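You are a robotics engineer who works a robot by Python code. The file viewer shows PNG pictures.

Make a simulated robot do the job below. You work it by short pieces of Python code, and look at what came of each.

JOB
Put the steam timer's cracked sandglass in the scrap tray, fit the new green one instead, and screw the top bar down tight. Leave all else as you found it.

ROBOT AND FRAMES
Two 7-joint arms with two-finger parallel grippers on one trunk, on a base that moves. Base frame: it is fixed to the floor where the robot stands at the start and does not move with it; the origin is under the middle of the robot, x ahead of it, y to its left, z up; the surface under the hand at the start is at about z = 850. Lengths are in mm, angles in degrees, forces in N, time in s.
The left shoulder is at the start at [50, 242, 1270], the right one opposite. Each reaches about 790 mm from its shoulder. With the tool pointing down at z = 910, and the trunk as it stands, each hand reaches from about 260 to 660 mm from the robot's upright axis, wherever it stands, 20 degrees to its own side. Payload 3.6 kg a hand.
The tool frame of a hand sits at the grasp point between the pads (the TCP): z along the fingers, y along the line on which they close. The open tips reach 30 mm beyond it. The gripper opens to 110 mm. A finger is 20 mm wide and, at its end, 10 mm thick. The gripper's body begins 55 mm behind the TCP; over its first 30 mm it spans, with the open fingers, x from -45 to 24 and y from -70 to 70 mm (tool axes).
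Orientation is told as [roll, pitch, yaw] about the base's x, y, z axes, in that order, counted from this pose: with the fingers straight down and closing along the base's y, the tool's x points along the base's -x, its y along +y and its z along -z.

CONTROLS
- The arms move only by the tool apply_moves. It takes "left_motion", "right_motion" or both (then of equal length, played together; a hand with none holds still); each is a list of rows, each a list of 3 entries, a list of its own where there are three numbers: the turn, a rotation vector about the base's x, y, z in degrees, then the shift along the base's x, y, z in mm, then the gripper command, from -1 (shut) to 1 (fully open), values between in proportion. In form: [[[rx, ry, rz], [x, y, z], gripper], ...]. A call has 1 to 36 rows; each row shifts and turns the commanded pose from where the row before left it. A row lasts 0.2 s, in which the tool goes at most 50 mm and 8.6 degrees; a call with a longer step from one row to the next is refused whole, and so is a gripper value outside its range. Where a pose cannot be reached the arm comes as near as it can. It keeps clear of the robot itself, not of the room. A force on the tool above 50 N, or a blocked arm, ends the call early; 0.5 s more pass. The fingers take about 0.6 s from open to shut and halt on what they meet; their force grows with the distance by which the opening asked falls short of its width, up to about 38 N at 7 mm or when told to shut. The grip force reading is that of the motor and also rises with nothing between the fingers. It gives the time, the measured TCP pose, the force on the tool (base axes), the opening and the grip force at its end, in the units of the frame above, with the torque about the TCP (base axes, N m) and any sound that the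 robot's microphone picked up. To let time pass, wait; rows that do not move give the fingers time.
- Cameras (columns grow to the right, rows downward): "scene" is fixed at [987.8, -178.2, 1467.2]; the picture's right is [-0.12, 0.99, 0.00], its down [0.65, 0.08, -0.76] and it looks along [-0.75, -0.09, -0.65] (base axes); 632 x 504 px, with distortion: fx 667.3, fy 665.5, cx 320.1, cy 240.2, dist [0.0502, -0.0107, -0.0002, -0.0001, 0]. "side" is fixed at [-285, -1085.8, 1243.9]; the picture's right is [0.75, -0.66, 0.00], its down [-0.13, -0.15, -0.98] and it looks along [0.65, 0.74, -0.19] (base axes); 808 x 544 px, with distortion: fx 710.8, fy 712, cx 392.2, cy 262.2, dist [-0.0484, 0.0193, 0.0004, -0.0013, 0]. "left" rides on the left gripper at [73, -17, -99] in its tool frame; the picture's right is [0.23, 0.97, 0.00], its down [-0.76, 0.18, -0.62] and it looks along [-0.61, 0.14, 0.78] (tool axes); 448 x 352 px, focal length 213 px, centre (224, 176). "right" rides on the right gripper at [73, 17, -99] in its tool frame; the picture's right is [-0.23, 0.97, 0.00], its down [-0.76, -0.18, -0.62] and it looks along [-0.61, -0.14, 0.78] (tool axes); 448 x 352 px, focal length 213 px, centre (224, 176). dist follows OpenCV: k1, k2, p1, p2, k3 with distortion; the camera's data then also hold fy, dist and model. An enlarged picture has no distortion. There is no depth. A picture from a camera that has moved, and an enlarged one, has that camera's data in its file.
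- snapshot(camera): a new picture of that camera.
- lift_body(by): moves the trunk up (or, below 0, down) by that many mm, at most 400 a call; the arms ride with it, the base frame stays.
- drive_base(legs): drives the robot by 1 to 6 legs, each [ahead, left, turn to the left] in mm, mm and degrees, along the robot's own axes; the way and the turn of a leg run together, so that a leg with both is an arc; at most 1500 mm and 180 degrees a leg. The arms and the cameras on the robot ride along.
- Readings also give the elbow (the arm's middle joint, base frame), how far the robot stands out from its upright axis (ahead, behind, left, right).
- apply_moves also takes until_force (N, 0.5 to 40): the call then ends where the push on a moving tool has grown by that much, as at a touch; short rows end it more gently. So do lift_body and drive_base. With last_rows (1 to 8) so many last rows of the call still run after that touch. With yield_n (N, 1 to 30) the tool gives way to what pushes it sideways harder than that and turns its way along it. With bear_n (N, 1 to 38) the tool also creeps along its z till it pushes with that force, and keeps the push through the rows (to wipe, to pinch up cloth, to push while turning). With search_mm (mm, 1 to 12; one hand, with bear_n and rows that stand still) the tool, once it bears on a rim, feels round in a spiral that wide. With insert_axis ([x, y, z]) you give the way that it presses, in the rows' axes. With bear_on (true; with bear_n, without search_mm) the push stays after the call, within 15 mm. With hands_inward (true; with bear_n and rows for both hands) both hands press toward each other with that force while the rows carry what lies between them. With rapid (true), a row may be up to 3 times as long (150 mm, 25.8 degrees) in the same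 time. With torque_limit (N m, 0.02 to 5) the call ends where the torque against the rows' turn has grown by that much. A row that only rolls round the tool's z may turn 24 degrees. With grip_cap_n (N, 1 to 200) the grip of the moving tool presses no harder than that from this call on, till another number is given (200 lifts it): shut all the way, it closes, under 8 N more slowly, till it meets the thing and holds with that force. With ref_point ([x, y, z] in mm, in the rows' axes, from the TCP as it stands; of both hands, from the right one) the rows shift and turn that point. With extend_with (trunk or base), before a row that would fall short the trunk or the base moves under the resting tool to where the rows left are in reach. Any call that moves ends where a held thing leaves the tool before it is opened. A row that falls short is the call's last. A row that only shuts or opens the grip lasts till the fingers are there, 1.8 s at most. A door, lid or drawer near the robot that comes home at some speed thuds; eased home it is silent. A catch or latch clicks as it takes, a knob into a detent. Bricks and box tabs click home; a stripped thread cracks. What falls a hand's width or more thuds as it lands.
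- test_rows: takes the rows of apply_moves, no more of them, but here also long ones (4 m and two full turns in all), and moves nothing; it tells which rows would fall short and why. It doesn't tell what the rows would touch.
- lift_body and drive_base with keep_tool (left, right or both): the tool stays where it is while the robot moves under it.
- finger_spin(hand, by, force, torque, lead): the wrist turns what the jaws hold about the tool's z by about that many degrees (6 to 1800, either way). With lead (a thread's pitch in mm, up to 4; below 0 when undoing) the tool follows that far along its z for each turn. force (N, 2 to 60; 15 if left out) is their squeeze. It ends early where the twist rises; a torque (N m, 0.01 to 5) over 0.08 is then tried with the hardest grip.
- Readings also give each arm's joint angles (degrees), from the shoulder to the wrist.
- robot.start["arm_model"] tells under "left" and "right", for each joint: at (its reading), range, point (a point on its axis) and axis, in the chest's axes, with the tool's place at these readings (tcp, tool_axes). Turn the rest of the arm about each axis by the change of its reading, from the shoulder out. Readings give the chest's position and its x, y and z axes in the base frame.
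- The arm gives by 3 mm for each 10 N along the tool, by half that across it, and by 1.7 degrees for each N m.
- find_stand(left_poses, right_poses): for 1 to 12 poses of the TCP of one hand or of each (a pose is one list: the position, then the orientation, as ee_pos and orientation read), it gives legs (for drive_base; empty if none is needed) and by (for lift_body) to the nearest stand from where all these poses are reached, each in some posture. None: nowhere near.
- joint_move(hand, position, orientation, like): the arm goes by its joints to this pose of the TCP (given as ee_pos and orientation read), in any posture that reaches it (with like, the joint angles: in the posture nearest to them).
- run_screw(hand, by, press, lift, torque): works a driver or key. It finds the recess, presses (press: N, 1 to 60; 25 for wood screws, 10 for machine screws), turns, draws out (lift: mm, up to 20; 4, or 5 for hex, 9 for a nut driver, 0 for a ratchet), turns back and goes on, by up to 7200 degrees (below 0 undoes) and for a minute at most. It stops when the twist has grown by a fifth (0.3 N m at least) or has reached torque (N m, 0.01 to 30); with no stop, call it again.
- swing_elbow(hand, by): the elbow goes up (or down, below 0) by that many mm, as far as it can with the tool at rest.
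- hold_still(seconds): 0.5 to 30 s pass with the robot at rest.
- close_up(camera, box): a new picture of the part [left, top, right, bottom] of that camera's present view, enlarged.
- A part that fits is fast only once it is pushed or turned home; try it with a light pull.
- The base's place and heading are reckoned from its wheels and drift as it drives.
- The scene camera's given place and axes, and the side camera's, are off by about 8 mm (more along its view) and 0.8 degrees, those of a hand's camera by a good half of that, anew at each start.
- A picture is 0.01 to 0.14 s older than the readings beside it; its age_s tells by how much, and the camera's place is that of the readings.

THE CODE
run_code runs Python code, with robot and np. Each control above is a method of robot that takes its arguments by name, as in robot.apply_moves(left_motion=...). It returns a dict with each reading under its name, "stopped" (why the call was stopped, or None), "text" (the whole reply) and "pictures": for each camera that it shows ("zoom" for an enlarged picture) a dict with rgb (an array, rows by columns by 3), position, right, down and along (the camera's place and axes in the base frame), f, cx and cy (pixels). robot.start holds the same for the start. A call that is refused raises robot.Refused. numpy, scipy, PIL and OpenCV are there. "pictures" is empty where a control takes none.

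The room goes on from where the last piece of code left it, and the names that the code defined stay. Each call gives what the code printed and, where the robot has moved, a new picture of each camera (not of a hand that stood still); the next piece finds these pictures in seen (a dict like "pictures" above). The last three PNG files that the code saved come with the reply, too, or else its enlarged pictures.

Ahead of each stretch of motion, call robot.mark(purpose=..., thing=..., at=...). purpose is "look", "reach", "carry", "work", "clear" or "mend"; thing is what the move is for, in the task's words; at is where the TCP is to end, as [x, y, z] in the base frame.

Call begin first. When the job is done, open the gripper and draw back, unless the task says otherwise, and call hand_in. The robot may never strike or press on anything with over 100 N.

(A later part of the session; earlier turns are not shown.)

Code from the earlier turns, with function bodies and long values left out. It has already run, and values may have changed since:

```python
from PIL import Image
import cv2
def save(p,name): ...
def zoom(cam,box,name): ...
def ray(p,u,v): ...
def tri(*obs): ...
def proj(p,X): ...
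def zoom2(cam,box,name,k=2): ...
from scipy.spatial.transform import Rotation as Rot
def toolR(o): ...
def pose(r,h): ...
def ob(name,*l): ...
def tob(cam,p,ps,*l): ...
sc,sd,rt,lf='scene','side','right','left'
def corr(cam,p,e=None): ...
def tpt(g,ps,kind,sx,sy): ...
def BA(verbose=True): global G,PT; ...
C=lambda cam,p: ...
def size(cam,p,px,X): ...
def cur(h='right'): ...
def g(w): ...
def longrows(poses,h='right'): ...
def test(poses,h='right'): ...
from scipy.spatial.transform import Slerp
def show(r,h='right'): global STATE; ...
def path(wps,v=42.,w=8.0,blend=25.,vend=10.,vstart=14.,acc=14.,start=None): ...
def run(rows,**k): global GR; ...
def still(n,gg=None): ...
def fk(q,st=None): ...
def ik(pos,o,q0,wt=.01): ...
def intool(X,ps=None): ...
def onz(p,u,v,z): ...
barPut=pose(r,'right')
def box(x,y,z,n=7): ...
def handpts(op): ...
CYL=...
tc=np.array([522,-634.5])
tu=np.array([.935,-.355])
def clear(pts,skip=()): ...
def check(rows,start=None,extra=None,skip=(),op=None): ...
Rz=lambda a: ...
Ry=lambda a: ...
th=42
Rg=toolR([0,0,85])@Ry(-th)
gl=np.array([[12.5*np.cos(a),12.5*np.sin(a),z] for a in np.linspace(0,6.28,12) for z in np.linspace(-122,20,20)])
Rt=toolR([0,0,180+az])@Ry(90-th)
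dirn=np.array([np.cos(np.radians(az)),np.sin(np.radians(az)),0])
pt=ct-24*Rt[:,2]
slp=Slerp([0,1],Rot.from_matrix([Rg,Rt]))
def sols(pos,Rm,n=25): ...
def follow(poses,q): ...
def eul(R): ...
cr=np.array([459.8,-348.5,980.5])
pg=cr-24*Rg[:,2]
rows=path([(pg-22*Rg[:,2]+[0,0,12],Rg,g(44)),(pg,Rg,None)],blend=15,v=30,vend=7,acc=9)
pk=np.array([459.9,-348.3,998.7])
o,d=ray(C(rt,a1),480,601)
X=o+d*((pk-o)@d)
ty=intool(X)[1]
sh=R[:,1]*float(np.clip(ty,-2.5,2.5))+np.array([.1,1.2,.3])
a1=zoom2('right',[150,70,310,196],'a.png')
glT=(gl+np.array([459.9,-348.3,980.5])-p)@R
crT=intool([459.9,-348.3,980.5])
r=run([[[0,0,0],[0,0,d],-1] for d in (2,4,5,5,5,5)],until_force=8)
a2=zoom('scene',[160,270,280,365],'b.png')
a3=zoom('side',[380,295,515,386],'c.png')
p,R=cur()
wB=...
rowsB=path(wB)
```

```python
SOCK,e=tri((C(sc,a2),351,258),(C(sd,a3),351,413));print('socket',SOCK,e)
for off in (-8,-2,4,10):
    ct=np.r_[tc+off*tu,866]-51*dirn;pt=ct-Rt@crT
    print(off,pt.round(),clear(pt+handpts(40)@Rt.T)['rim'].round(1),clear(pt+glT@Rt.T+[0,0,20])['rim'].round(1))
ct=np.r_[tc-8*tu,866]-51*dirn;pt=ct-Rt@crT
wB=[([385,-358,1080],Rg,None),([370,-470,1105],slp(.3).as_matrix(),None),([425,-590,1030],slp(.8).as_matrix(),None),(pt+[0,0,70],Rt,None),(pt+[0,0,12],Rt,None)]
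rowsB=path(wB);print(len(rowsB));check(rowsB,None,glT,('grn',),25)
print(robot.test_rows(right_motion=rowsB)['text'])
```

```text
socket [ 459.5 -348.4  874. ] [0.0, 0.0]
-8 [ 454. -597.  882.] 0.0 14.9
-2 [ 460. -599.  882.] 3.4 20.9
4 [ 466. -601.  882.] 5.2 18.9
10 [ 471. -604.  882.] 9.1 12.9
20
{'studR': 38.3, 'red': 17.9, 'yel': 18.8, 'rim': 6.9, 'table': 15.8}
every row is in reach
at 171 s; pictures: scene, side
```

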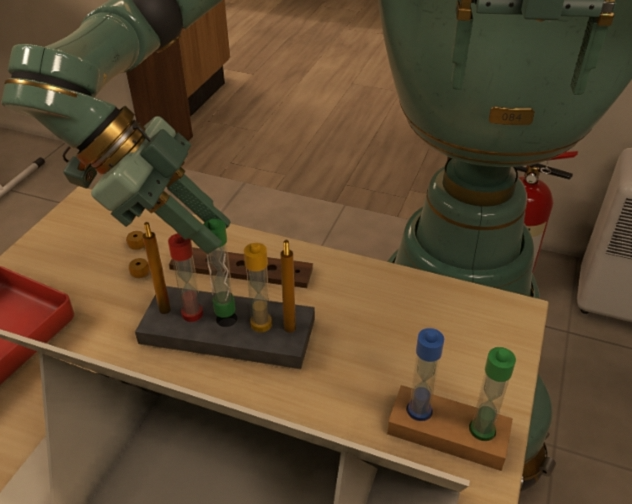

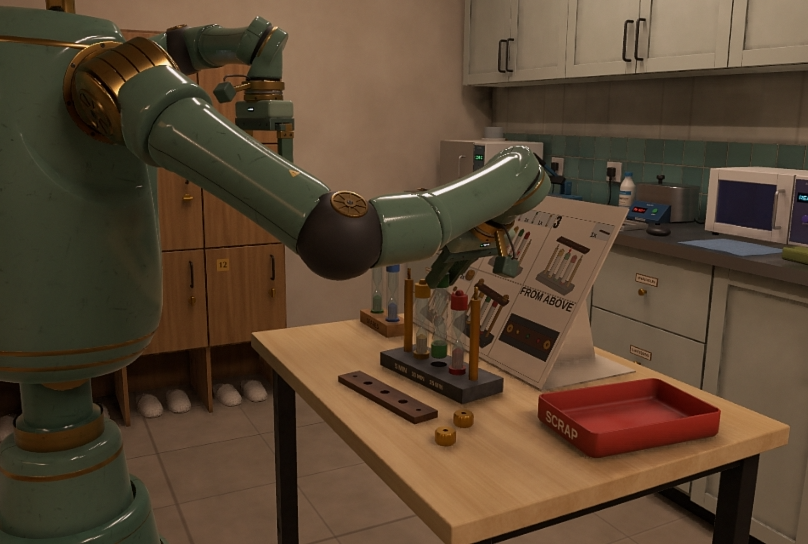

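```python
az=-21;Rt=toolR([0,0,180+az])@Ry(90-th);dirn=np.array([np.cos(np.radians(az)),np.sin(np.radians(az)),0]);slp=Slerp([0,1],Rot.from_matrix([Rg,Rt]))
ct=np.r_[tc+7*tu,866]-51*dirn;pt=ct-Rt@crT
print(pt.round(),clear(pt+handpts(40)@Rt.T)['rim'].round(1),clear(pt+glT@Rt.T+[0,0,20])['rim'].round(1))
wB=[([385,-358,1080],Rg,None),([370,-470,1105],slp(.3).as_matrix(),None),([430,-590,1030],slp(.8).as_matrix(),None),(pt+[0,0,70],Rt,None),(pt+[0,0,12],Rt,None)]
rowsB=path(wB);print(len(rowsB));check(rowsB,None,glT,('grn',),25)
t=robot.test_rows(right_motion=rowsB+[[[0,0,0],[0,0,-14],-1]]);print(t['text'])
if t['text'].startswith('every'):
    robot.mark(purpose='carry',thing='cracked sandglass',at=[float(x) for x in pt.round()])
    r=run(rowsB)
    a3=zoom('side',[490,330,730,492],'c.png')
    a2=zoom('scene',[0,220,160,380],'b.png')
```

```text
[ 464. -612.  882.] 9.9 16.9
20
{'studR': 35.4, 'red': 18.0, 'yel': 18.8, 'rim': 16.9, 'table': 15.8}
every row is in reach
t 175.1 stop None | pos [464.7, -612.5, 893.3] ori [-0.3, 47.9, 158.8] | F [-0.1, 0.0, -0.3] T [0.01, 0.08, -0.01] | open 24.0 gf 18.1 | q [1.2, 42.2, 15.3, 80.5, 50.9, -48.8, -162.4]
at 175 s; pictures: scene, right, side, c.png, b.png
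```

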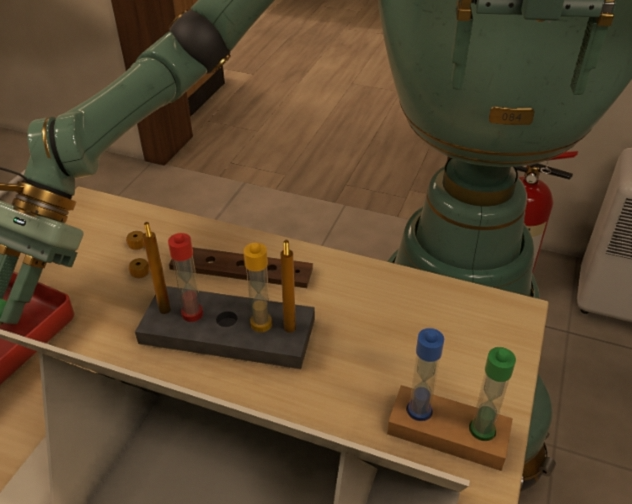

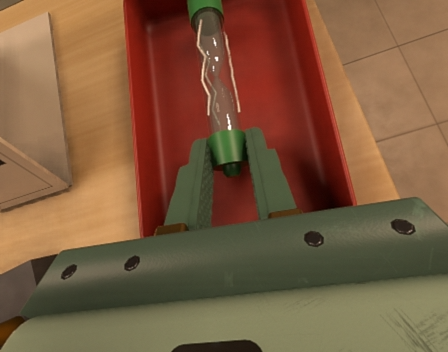

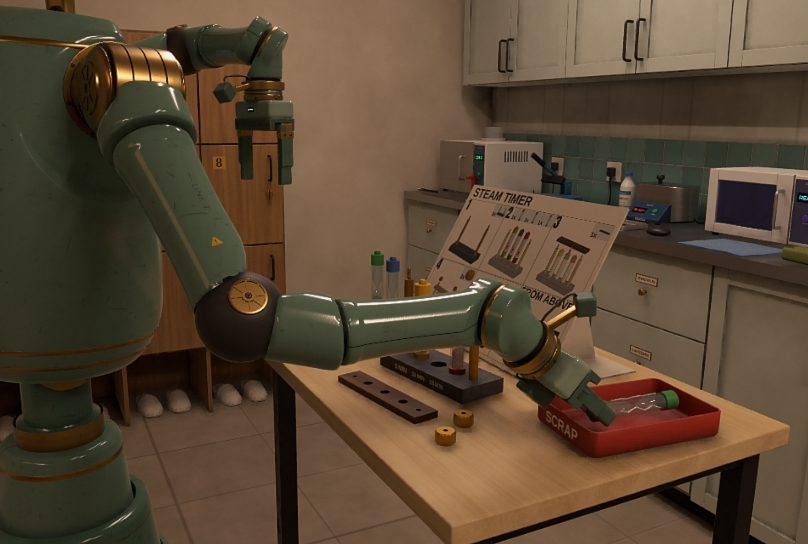

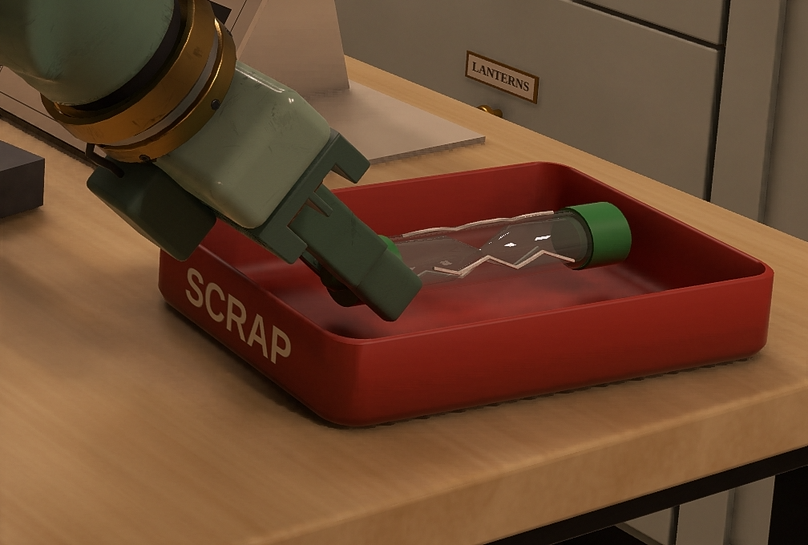

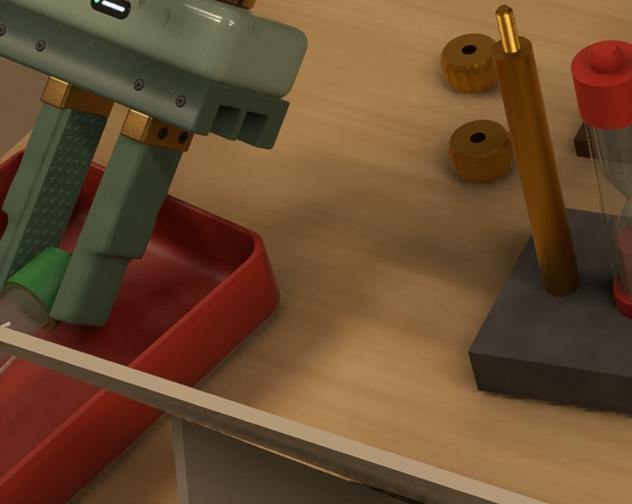

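```python
r=run([[[0,0,0],[0,0,-d],-1] for d in (4,3,2,2,1.5,1.5,1)],until_force=2.5)
print(r['right_elbow'])
if r['stopped'] and cur()[0][2]<887:
    robot.mark(purpose='clear',thing='cracked sandglass',at=[float(x) for x in cur()[0]])
    r=run(still(2,g(38)))
a3=zoom('side',[490,330,730,492],'c.png')
a2=zoom('scene',[440,330,546,450],'b.png')
a4=zoom('side',[330,235,465,326],'a.png')
```

```text
t 177.1 stop stopped in row 7 (right hand): the force on the tool changed by as much as was asked; the commanded pose now lies on the row's line, as far along as the tool got | pos [463.0, -611.6, 881.9] ori [-0.3, 48.0, 158.9] | F [-0.8, 0.1, 2.2] T [-0.01, -0.01, 0.02] | open 24.0 gf 18.0 | q [-0.5, 49.7, 5.0, 78.7, 49.2, -39.8, -153.9]
[58.8, -480.4, 1068.1]
t 177.9 stop None | pos [464.3, -611.3, 882.1] ori [-0.2, 48.0, 158.9] | F [0.8, 0.2, 1.1] T [-0.04, 0.0, 0.03] | open 37.9 gf 0.1 | q [-0.6, 49.5, 5.1, 78.9, 48.9, -39.9, -153.7]
at 178 s; pictures: scene, right, side, c.png, b.png, a.png
```

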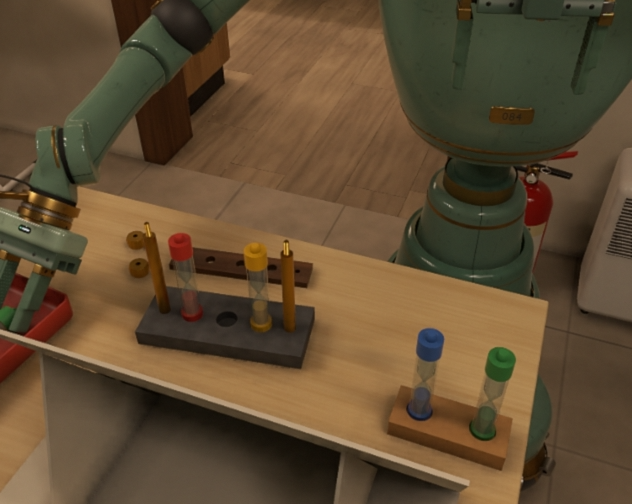

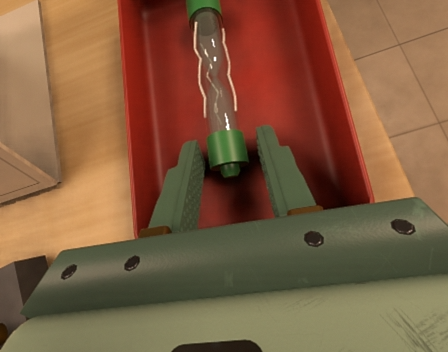

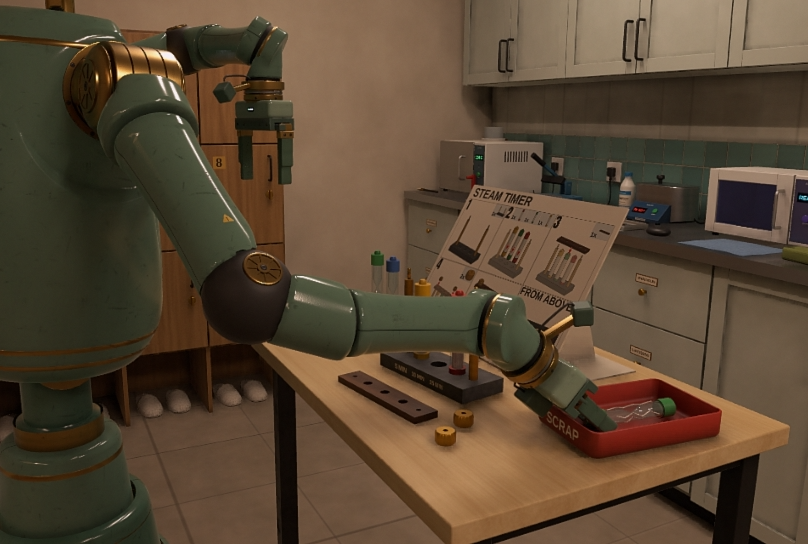

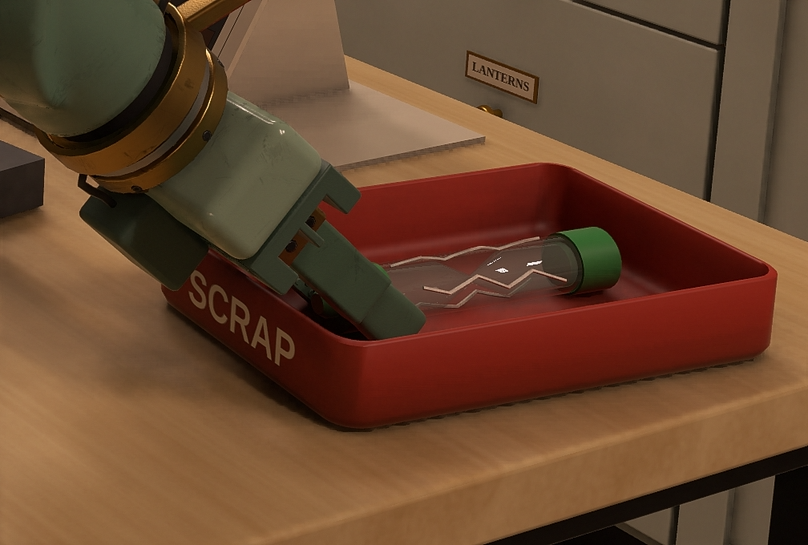

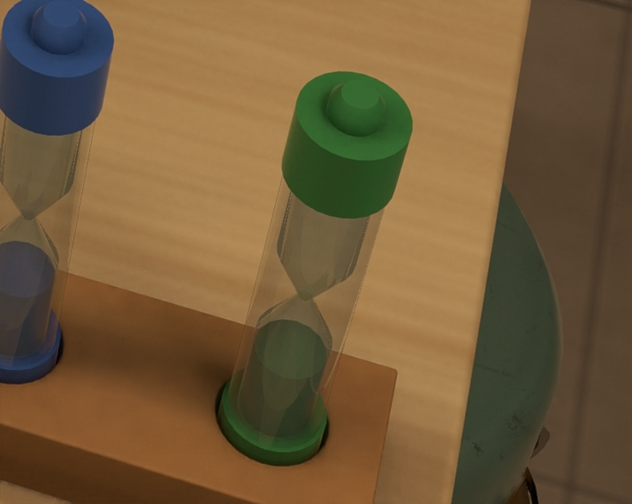

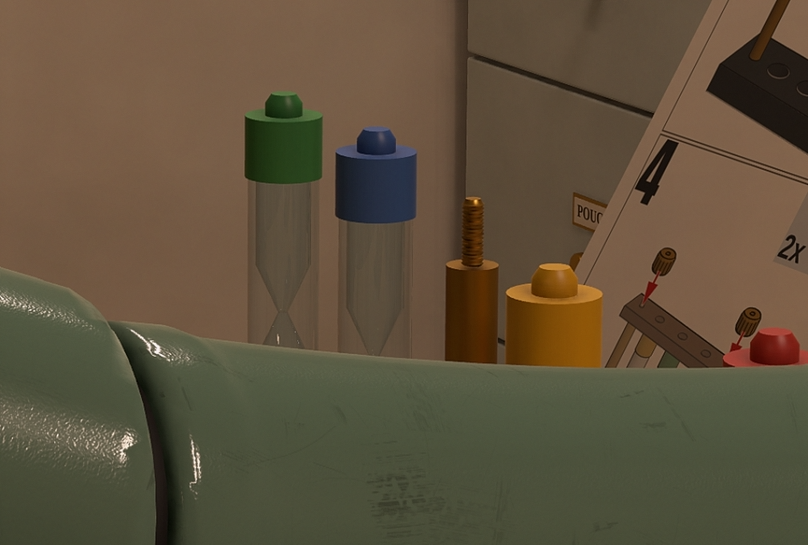

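```python
SP,e=tri((C(sc,a2),360,94),(C(sd,a4),284,94));print(SP,e)
p,R=cur();Rs_=toolR([0,0,85]);sl2=Slerp([0,1],Rot.from_matrix([R,Rs_]))
del CYL['grn']
rows=path([(p+[-10,4,55],R,None),([440,-560,1060],sl2(.35).as_matrix(),None),([480,-320,1095],sl2(.8).as_matrix(),g(44)),([SP[0],SP[1],1062],Rs_,None),([SP[0],SP[1],998],Rs_,None)],blend=22,vend=8);print(len(rows));check(rows[1:],(p+rows[0][1],R))
t=robot.test_rows(right_motion=rows);print(t['text'])
if t['text'].startswith('every'):
    robot.mark(purpose='reach',thing='new green sandglass',at=[float(SP[0]),float(SP[1]),997])
    r=run(rows)
    a1=zoom2('right',[150,70,310,196],'a.png')
    a2=zoom('scene',[440,300,566,450],'b.png')
    a3=zoom('side',[310,225,475,336],'c.png')
    print(intool(SP),proj(C(rt,a1),SP))
```

```text
[581.6 -55.1 995.2] [0.4, 0.4]
22
{'studR': 34.2, 'studL': 43.7, 'spB': 43.2, 'spG': 9.3, 'rim': 23.9, 'table': 27.0}
every row is in reach
t 182.8 stop None | pos [580.4, -55.7, 996.4] ori [-0.1, -0.1, 85.3] | F [0.2, 0.1, -0.7] T [0.02, -0.02, -0.01] | open 43.9 gf 0.0 | q [71.7, 0.4, -56.1, 49.5, 92.0, -120.8, -4.7]
[-0.69 -1.14  1.2 ] [439.95332984 560.58455081]
at 183 s; pictures: scene, right, side, a.png, b.png, c.png
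```

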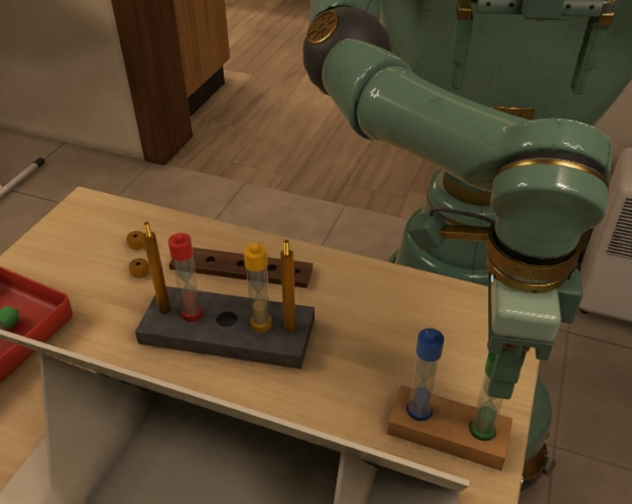

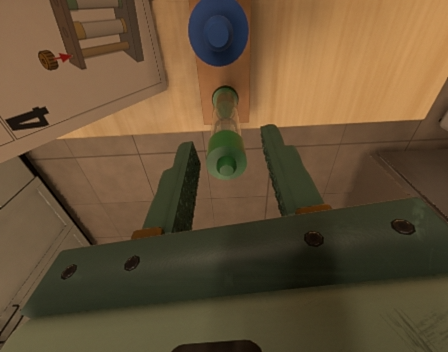

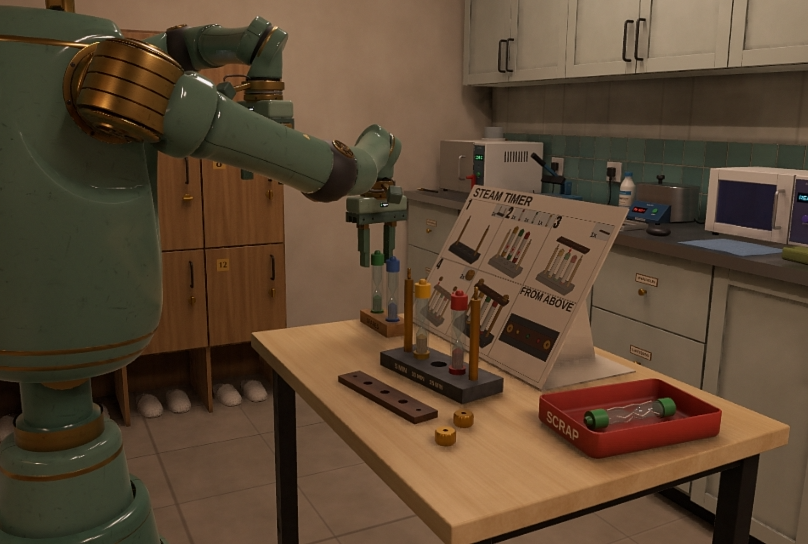

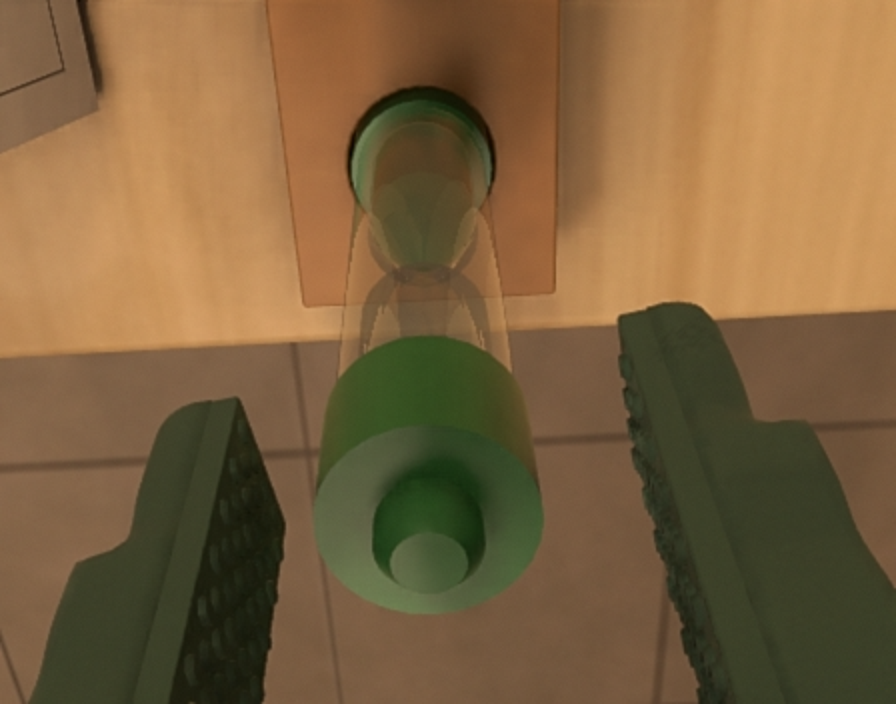

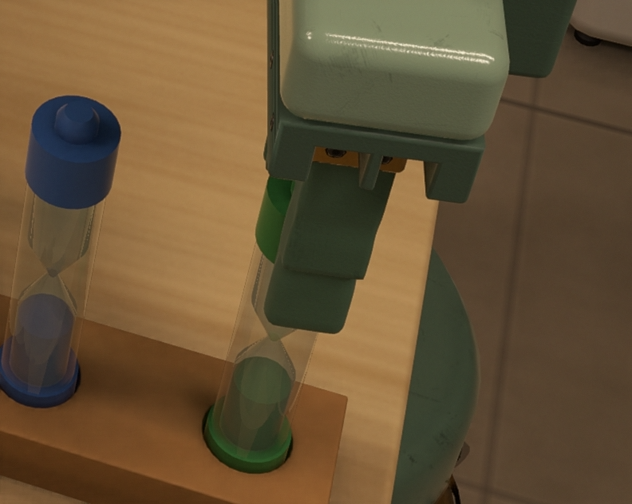

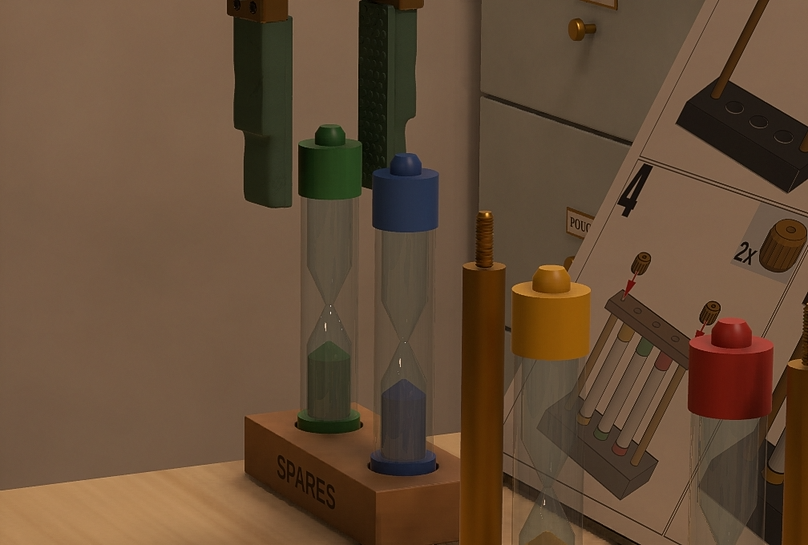

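```python
X=onz(C(rt,a1),429,562,995.2);print(X,intool(X))
p,R=cur();sh=X-p;sh[2]=0
r=run([[[0,0,0],sh.tolist(),g(34)]]+still(3,-1),grip_cap_n=20);print(r.get('right_mean force'))
n1=zoom2('right',[150,70,310,196],'a.png');PN=pose(r,'right')
if 22<r['right_opening']<26 and np.linalg.norm(r['right_mean force'])<5:
    robot.mark(purpose='carry',thing='new green sandglass',at=[459.5,-348.4,1000])
    r=run([[[0,0,0],[0,0,d],-1] for d in (3,5,5,5,5,5)],until_force=7)
    a3=zoom('side',[310,225,475,336],'c.png')
    a2=zoom('scene',[440,300,566,450],'b.png')
```

```text
[582.73 -55.27 995.2 ] [-0.62 -2.28  1.21]
t 184.4 stop None | pos [584.4, -56.1, 996.8] ori [0.1, 0.0, 85.3] | F [0.0, 0.3, -0.3] T [0.05, -0.01, -0.03] | open 23.5 gf 17.8 | q [72.2, -0.1, -55.9, 48.0, 91.8, -120.4, -5.7]
[-0.39, -0.28, 0.09]
t 186.0 stop None | pos [582.7, -55.3, 1023.9] ori [0.1, -0.1, 85.3] | F [-0.1, 0.7, -0.6] T [-0.01, -0.01, 0.0] | open 23.5 gf 18.0 | q [74.1, 0.5, -55.1, 50.4, 96.0, -125.6, -1.4]
at 186 s; pictures: scene, right, side, a.png, c.png, b.png
```

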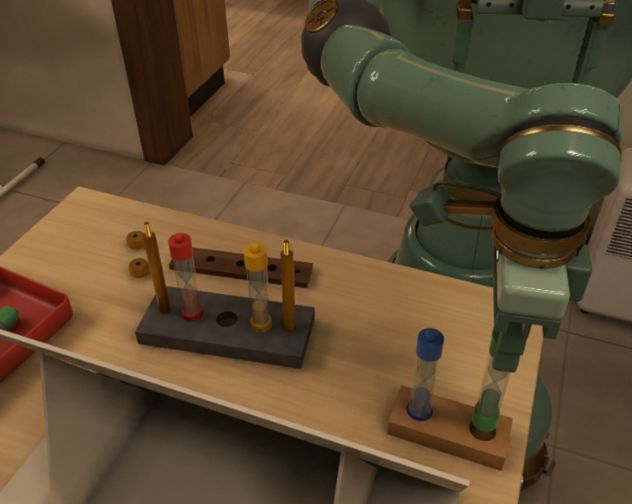

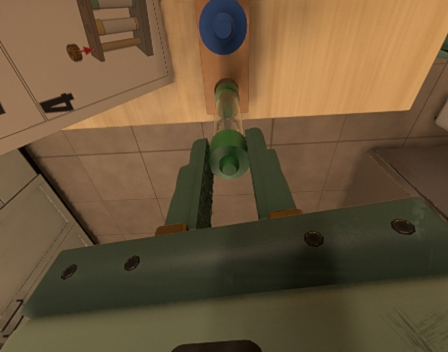

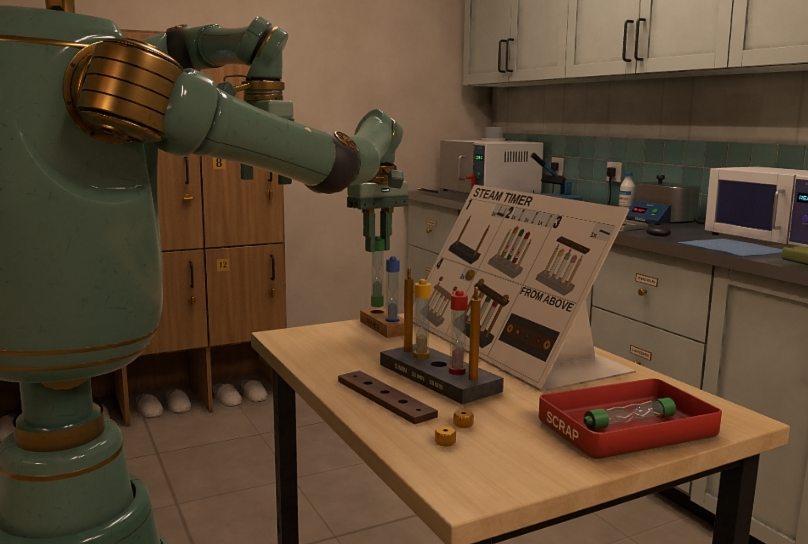

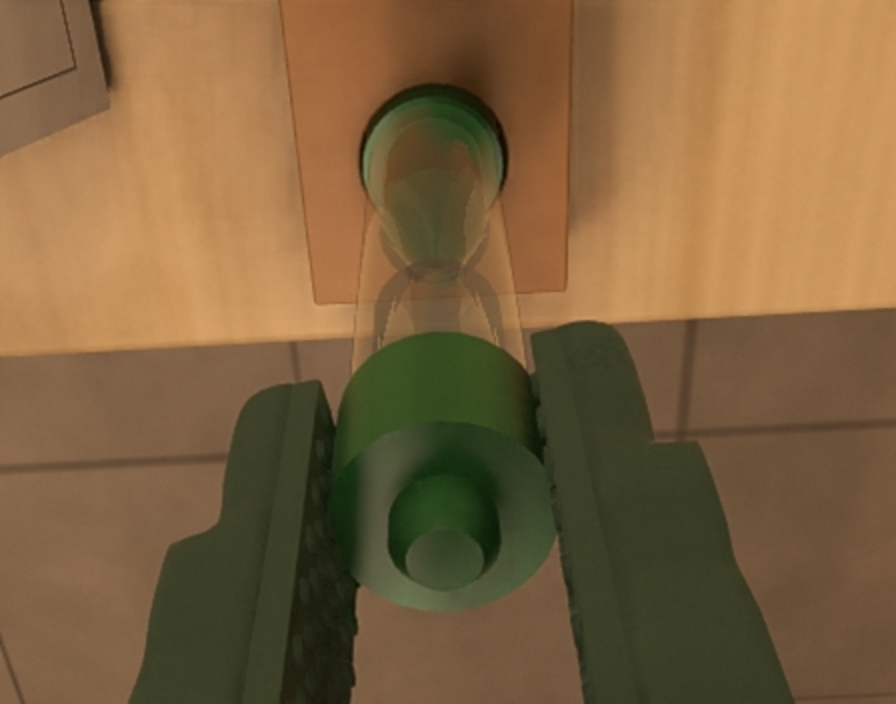

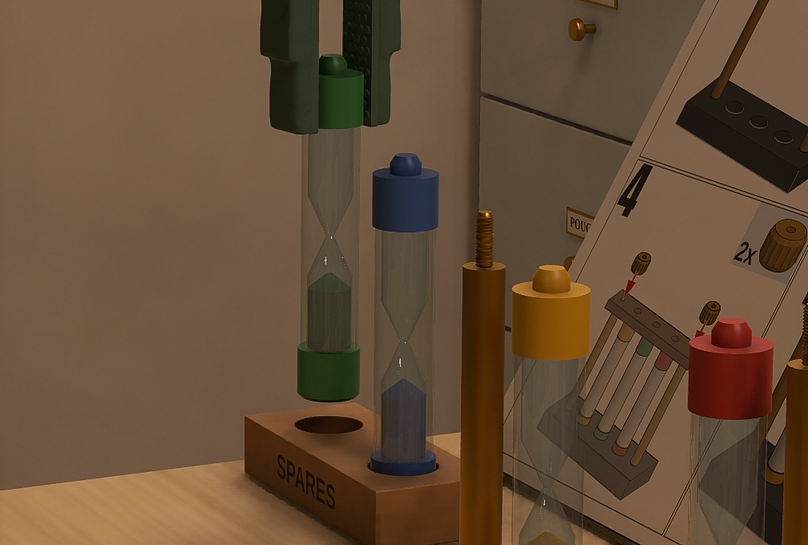

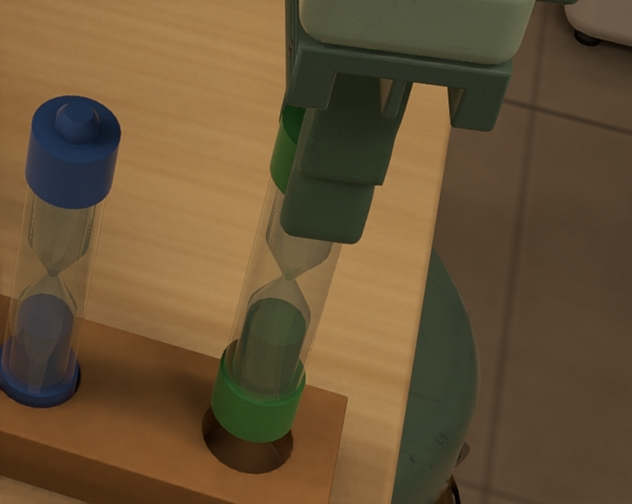

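```python
p,R=cur()
glN=np.array([[12.5*np.cos(a),12.5*np.sin(a),z] for a in np.linspace(0,6.28,12) for z in np.linspace(2,139,20)])
rows=path([([510,-60,1050],Rs_,None),([515,-200,1050],None,None),([525,-352,1045],None,None),([SOCK[0],SOCK[1],1035],None,None),([SOCK[0],SOCK[1],1019],None,None)],blend=18,v=38,vend=6,acc=9);print(len(rows));check(rows,None,glN,('spG',),25)
t=robot.test_rows(right_motion=rows);print(t['text'])
if t['text'].startswith('every'):
    r=run(rows)
    a1=zoom2('right',[150,70,310,196],'a.png')
    a2=zoom('scene',[174,265,280,350],'b.png')
    a3=zoom('side',[370,290,505,381],'c.png')
    print(proj(C(sc,a2),SOCK),proj(C(sd,a3),SOCK))
```

```text
16
{'studL': 21.0, 'red': 18.3, 'yel': 17.9, 'spB': 28.9, 'table': 30.0}
every row is in reach
t 189.6 stop None | pos [460.3, -348.5, 1019.6] ori [-0.2, 0.2, 85.0] | F [-0.6, -0.5, 0.1] T [-0.01, 0.02, -0.07] | open 23.5 gf 18.3 | q [50.4, 53.0, -40.6, 100.8, 115.3, -132.5, -2.7]
[314.31752895 317.8376002 ] [411.01857492 443.20975013]
at 190 s; pictures: scene, right, side, a.png, b.png, c.png
```

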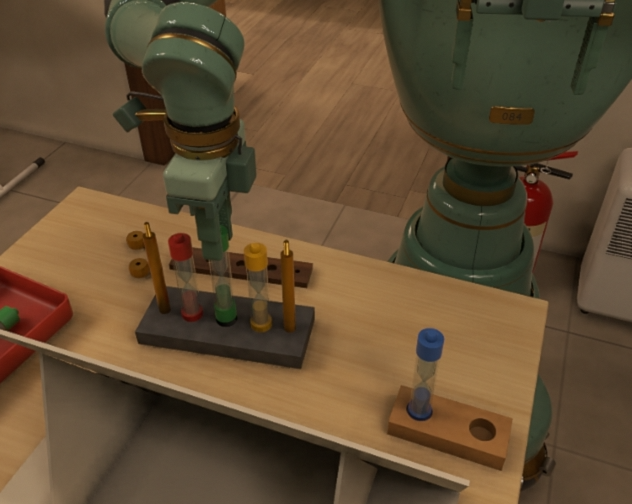

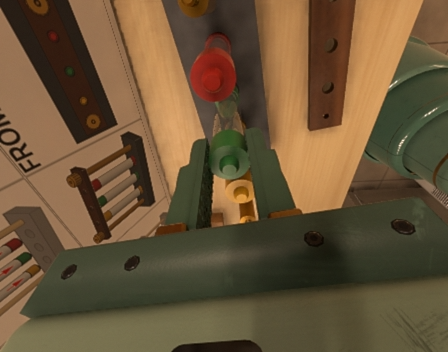

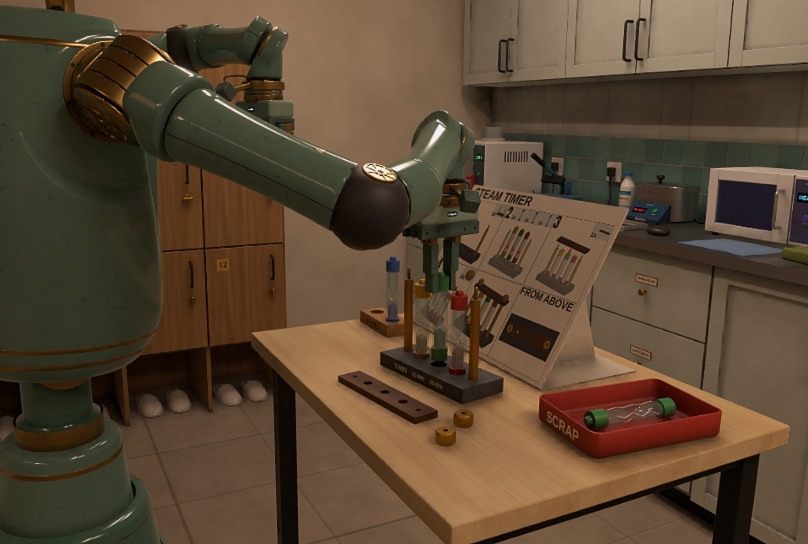

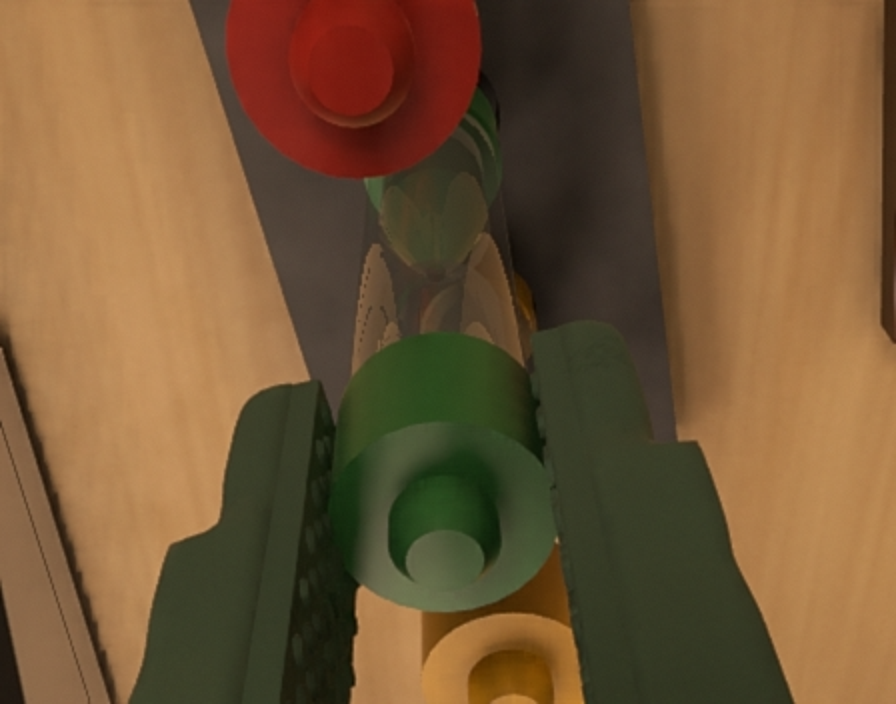

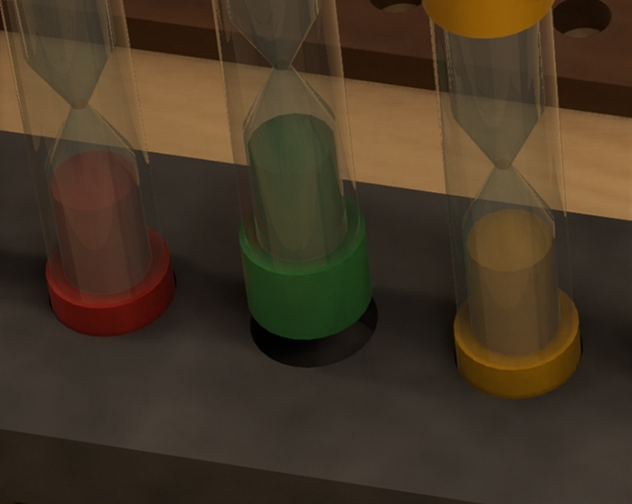

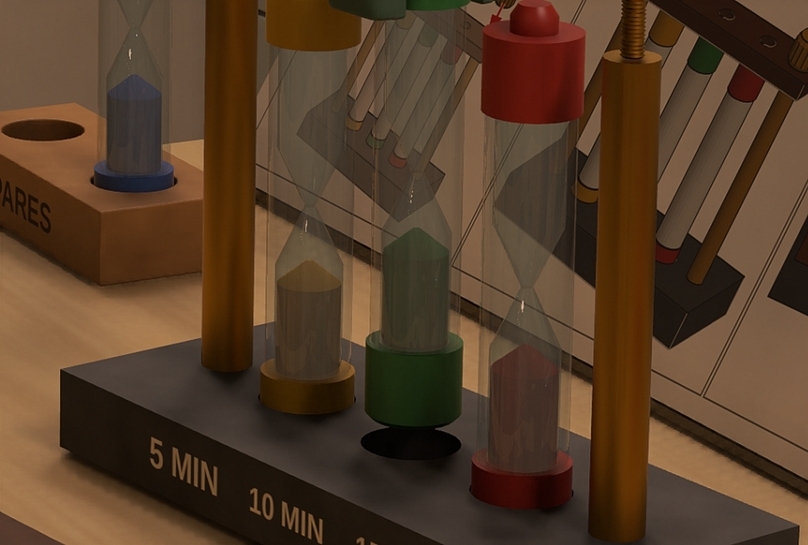

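```python
def vline(*obs):
    A=[];b=[]
    for p,u,v in obs:
        o,d=ray(p,u,v);n=np.array([-d[1],d[0]]);n/=np.linalg.norm(n);A.append(n);b.append(n@o[:2])
    return np.linalg.lstsq(np.array(A),np.array(b),rcond=None)[0].round(2)
def gspan(p,row,c0,c1):
    a=p['rgb'][row-1:row+2,c0:c1].astype(float).mean(0);m=np.where(a[:,1]>a[:,0]*1.15+2)[0];return c0+m.min(),c0+m.max()
for ra,rb in [(250,360),(265,380),(280,400)]:
    A=gspan(a2,ra,220,400);B=gspan(a3,rb,358,468);print(A,B,vline((C(sc,a2),np.mean(A),ra),(C(sd,a3),np.mean(B),rb)))
def overlay(cam,p,circles,name,crop,k=4):
    im=cv2.resize(np.clip(p['rgb'][crop[1]:crop[3],crop[0]:crop[2]].astype(float)*1.8,0,255).astype('uint8'),None,fx=k,fy=k,interpolation=cv2.INTER_CUBIC)
    for c,rad in circles:
        for a in np.linspace(0,6.283,40):
            u=(proj(C(cam,p),np.array(c)+[rad*np.cos(a),rad*np.sin(a),0])-crop[:2]+.5)*k
            cv2.circle(im,(int(u[0]),int(u[1])),1,(0,255,255),-1)
    Image.fromarray(im).save(name)
xy=vline((C(sc,a2),np.mean(A),ra),(C(sd,a3),np.mean(B),rb))
cs=[(SOCK,12.8),([*xy,882.5],12.4),([*xy,900.5],12.4)]
overlay(sc,a2,cs,'b.png',[220,180,410,380]);overlay(sd,a3,cs,'c.png',[330,310,500,480])
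```

```text
(np.int64(242), np.int64(367)) (np.int64(370), np.int64(457)) [ 459.68 -348.55]
(np.int64(245), np.int64(368)) (np.int64(372), np.int64(456)) [ 460.16 -348.38]
(np.int64(247), np.int64(370)) (np.int64(372), np.int64(457)) [ 460.65 -348.22]
at 190 s; pictures: b.png, c.png
```

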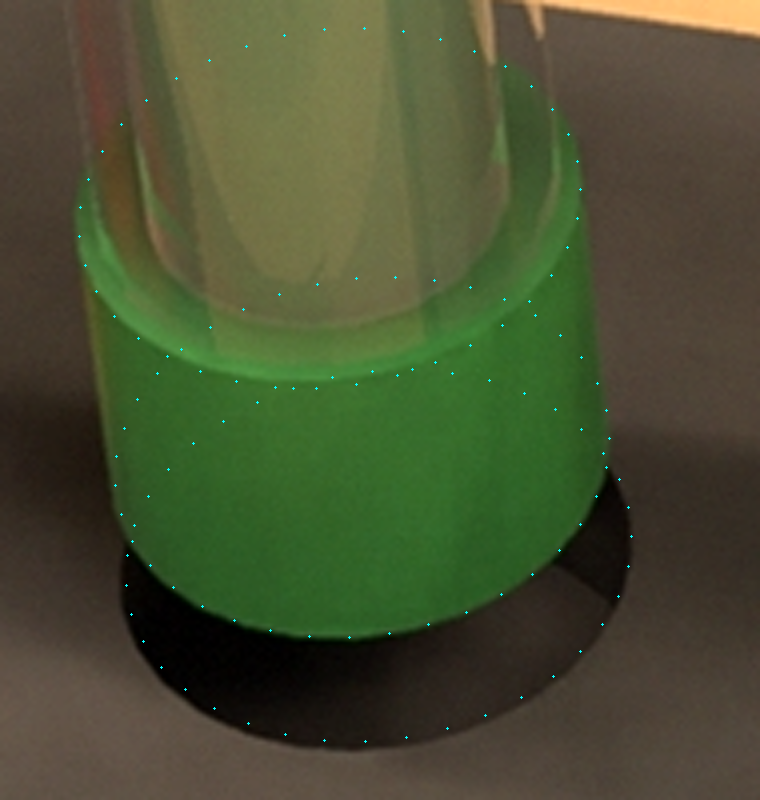

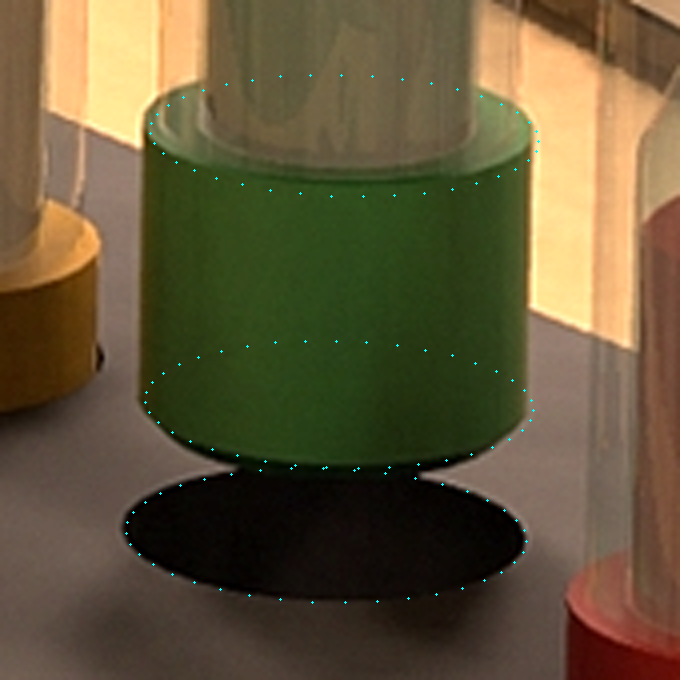

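```python
robot.mark(purpose='work',thing='new green sandglass',at=[459.6,-348.5,1000])
r=run([[[0,0,0],[-0.6,0,-3],-1]]+[[[0,0,0],[0,0,-d],-1] for d in (2.5,2,2,2,2.5,2.5,2,1.5,1.5,1.5)],until_force=5)
print(r['text'][-300:])
a2=zoom('scene',[174,265,280,350],'b.png')
a3=zoom('side',[360,265,525,376],'c.png')
```

```text
t 192.5 stop stopped in row 11 (right hand): the force on the tool changed by as much as was asked; the commanded pose now lies on the row's line, as far along as the tool got | pos [460.2, -347.8, 999.9] ori [-0.3, 0.2, 85.0] | F [0.3, -1.2, 1.6] T [-0.01, 0.0, 0.0] | open 23.5 gf 18.0 | q [46.8, 51.5, -38.3, 100.1, 111.4, -131.2, -5.0]
0, 270.0, 308.0, 553.0]
chest position: [28.7, -0.2, 1272.5]
chest axes: [[0.9967, 0.0, -0.0814], [0.0, 1.0, 0.0], [0.0814, 0.0, 0.9967]]
stopped in row 11 (right hand): the force on the tool changed by as much as was asked; the commanded pose now lies on the row's line, as far along as the tool got
at 192 s; pictures: scene, right, side, b.png, c.png
```

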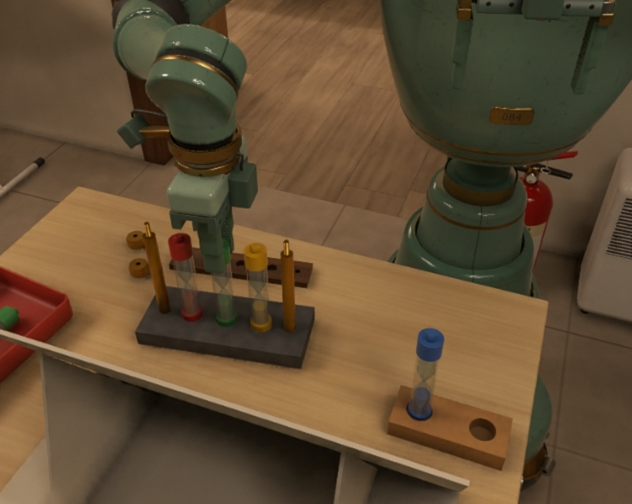

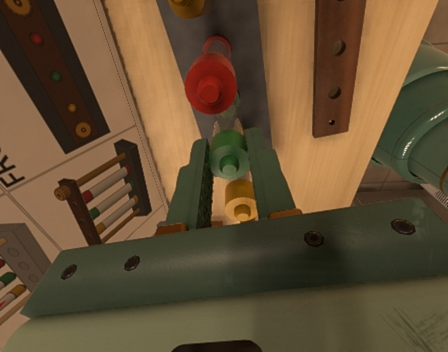

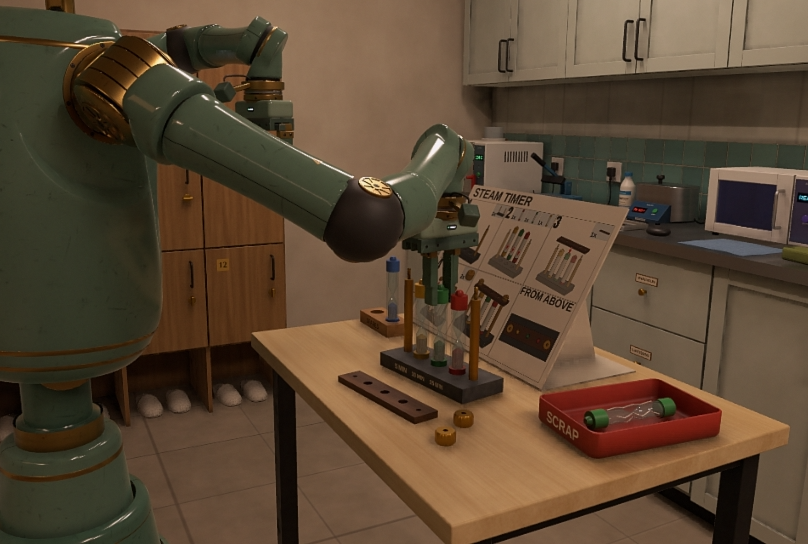

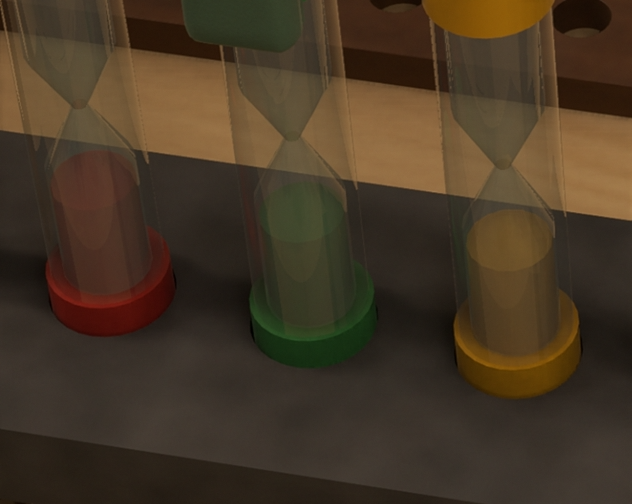

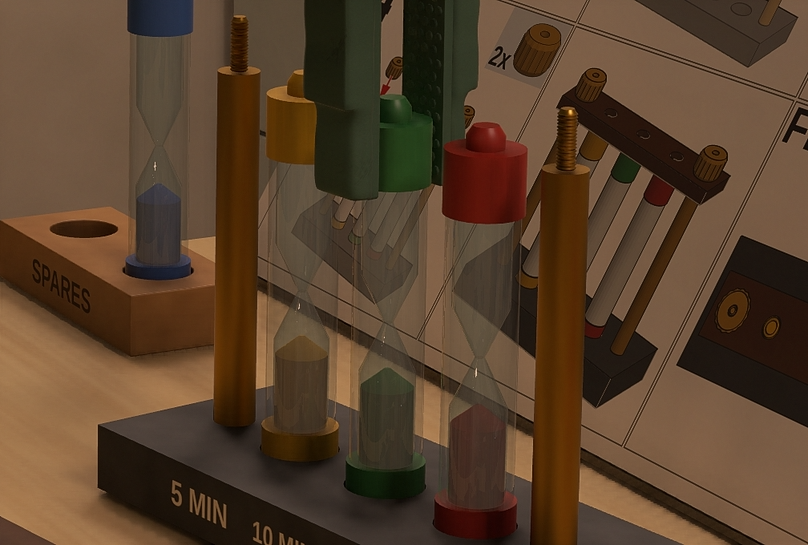

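```python
CYL['grn']=(459.8,-348.3,12.5,1000);CYL.pop('spG',None)
p,R=cur()
robot.mark(purpose='clear',thing='new green sandglass',at=[float(x) for x in p])
r=run(still(1,g(40)))
bp=barPut[0];Rb=toolR([0,0,85.4])
robot.mark(purpose='reach',thing='top bar',at=[float(bp[0]),float(bp[1]),882])
p,R=cur()
rows=path([([p[0],p[1],1062],R,g(48)),([bp[0]+6,bp[1],1058],Rb,g(56)),([bp[0],bp[1],990],None,None),([bp[0],bp[1],884],None,None)],blend=18,vend=7);print(len(rows));check(rows)
t=robot.test_rows(right_motion=rows);print(t['text'])
if t['text'].startswith('every'):
    r=run(rows)
    a1=zoom2('right',[90,0,370,220],'a.png')
    a2=zoom('scene',[130,200,310,344],'b.png')
    a3=zoom('side',[310,320,490,441],'c.png')
```

```text
t 193.0 stop None | pos [459.2, -347.2, 999.7] ori [-0.3, 0.2, 85.0] | F [0.0, -1.5, 0.1] T [0.0, -0.05, 0.0] | open 39.7 gf 0.0 | q [46.7, 51.6, -38.2, 100.2, 111.4, -131.1, -5.0]
11
{'red': 27.5, 'yel': 25.0, 'grn': 7.7, 'table': 4.0}
every row is in reach
t 195.6 stop None | pos [345.2, -356.3, 882.8] ori [0.3, 0.0, 85.4] | F [0.3, 0.0, -0.4] T [0.03, -0.02, 0.02] | open 55.5 gf 0.1 | q [17.3, 62.8, -35.8, 114.4, 88.1, -100.6, -16.4]
at 196 s; pictures: scene, right, side, a.png, b.png, c.png
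```

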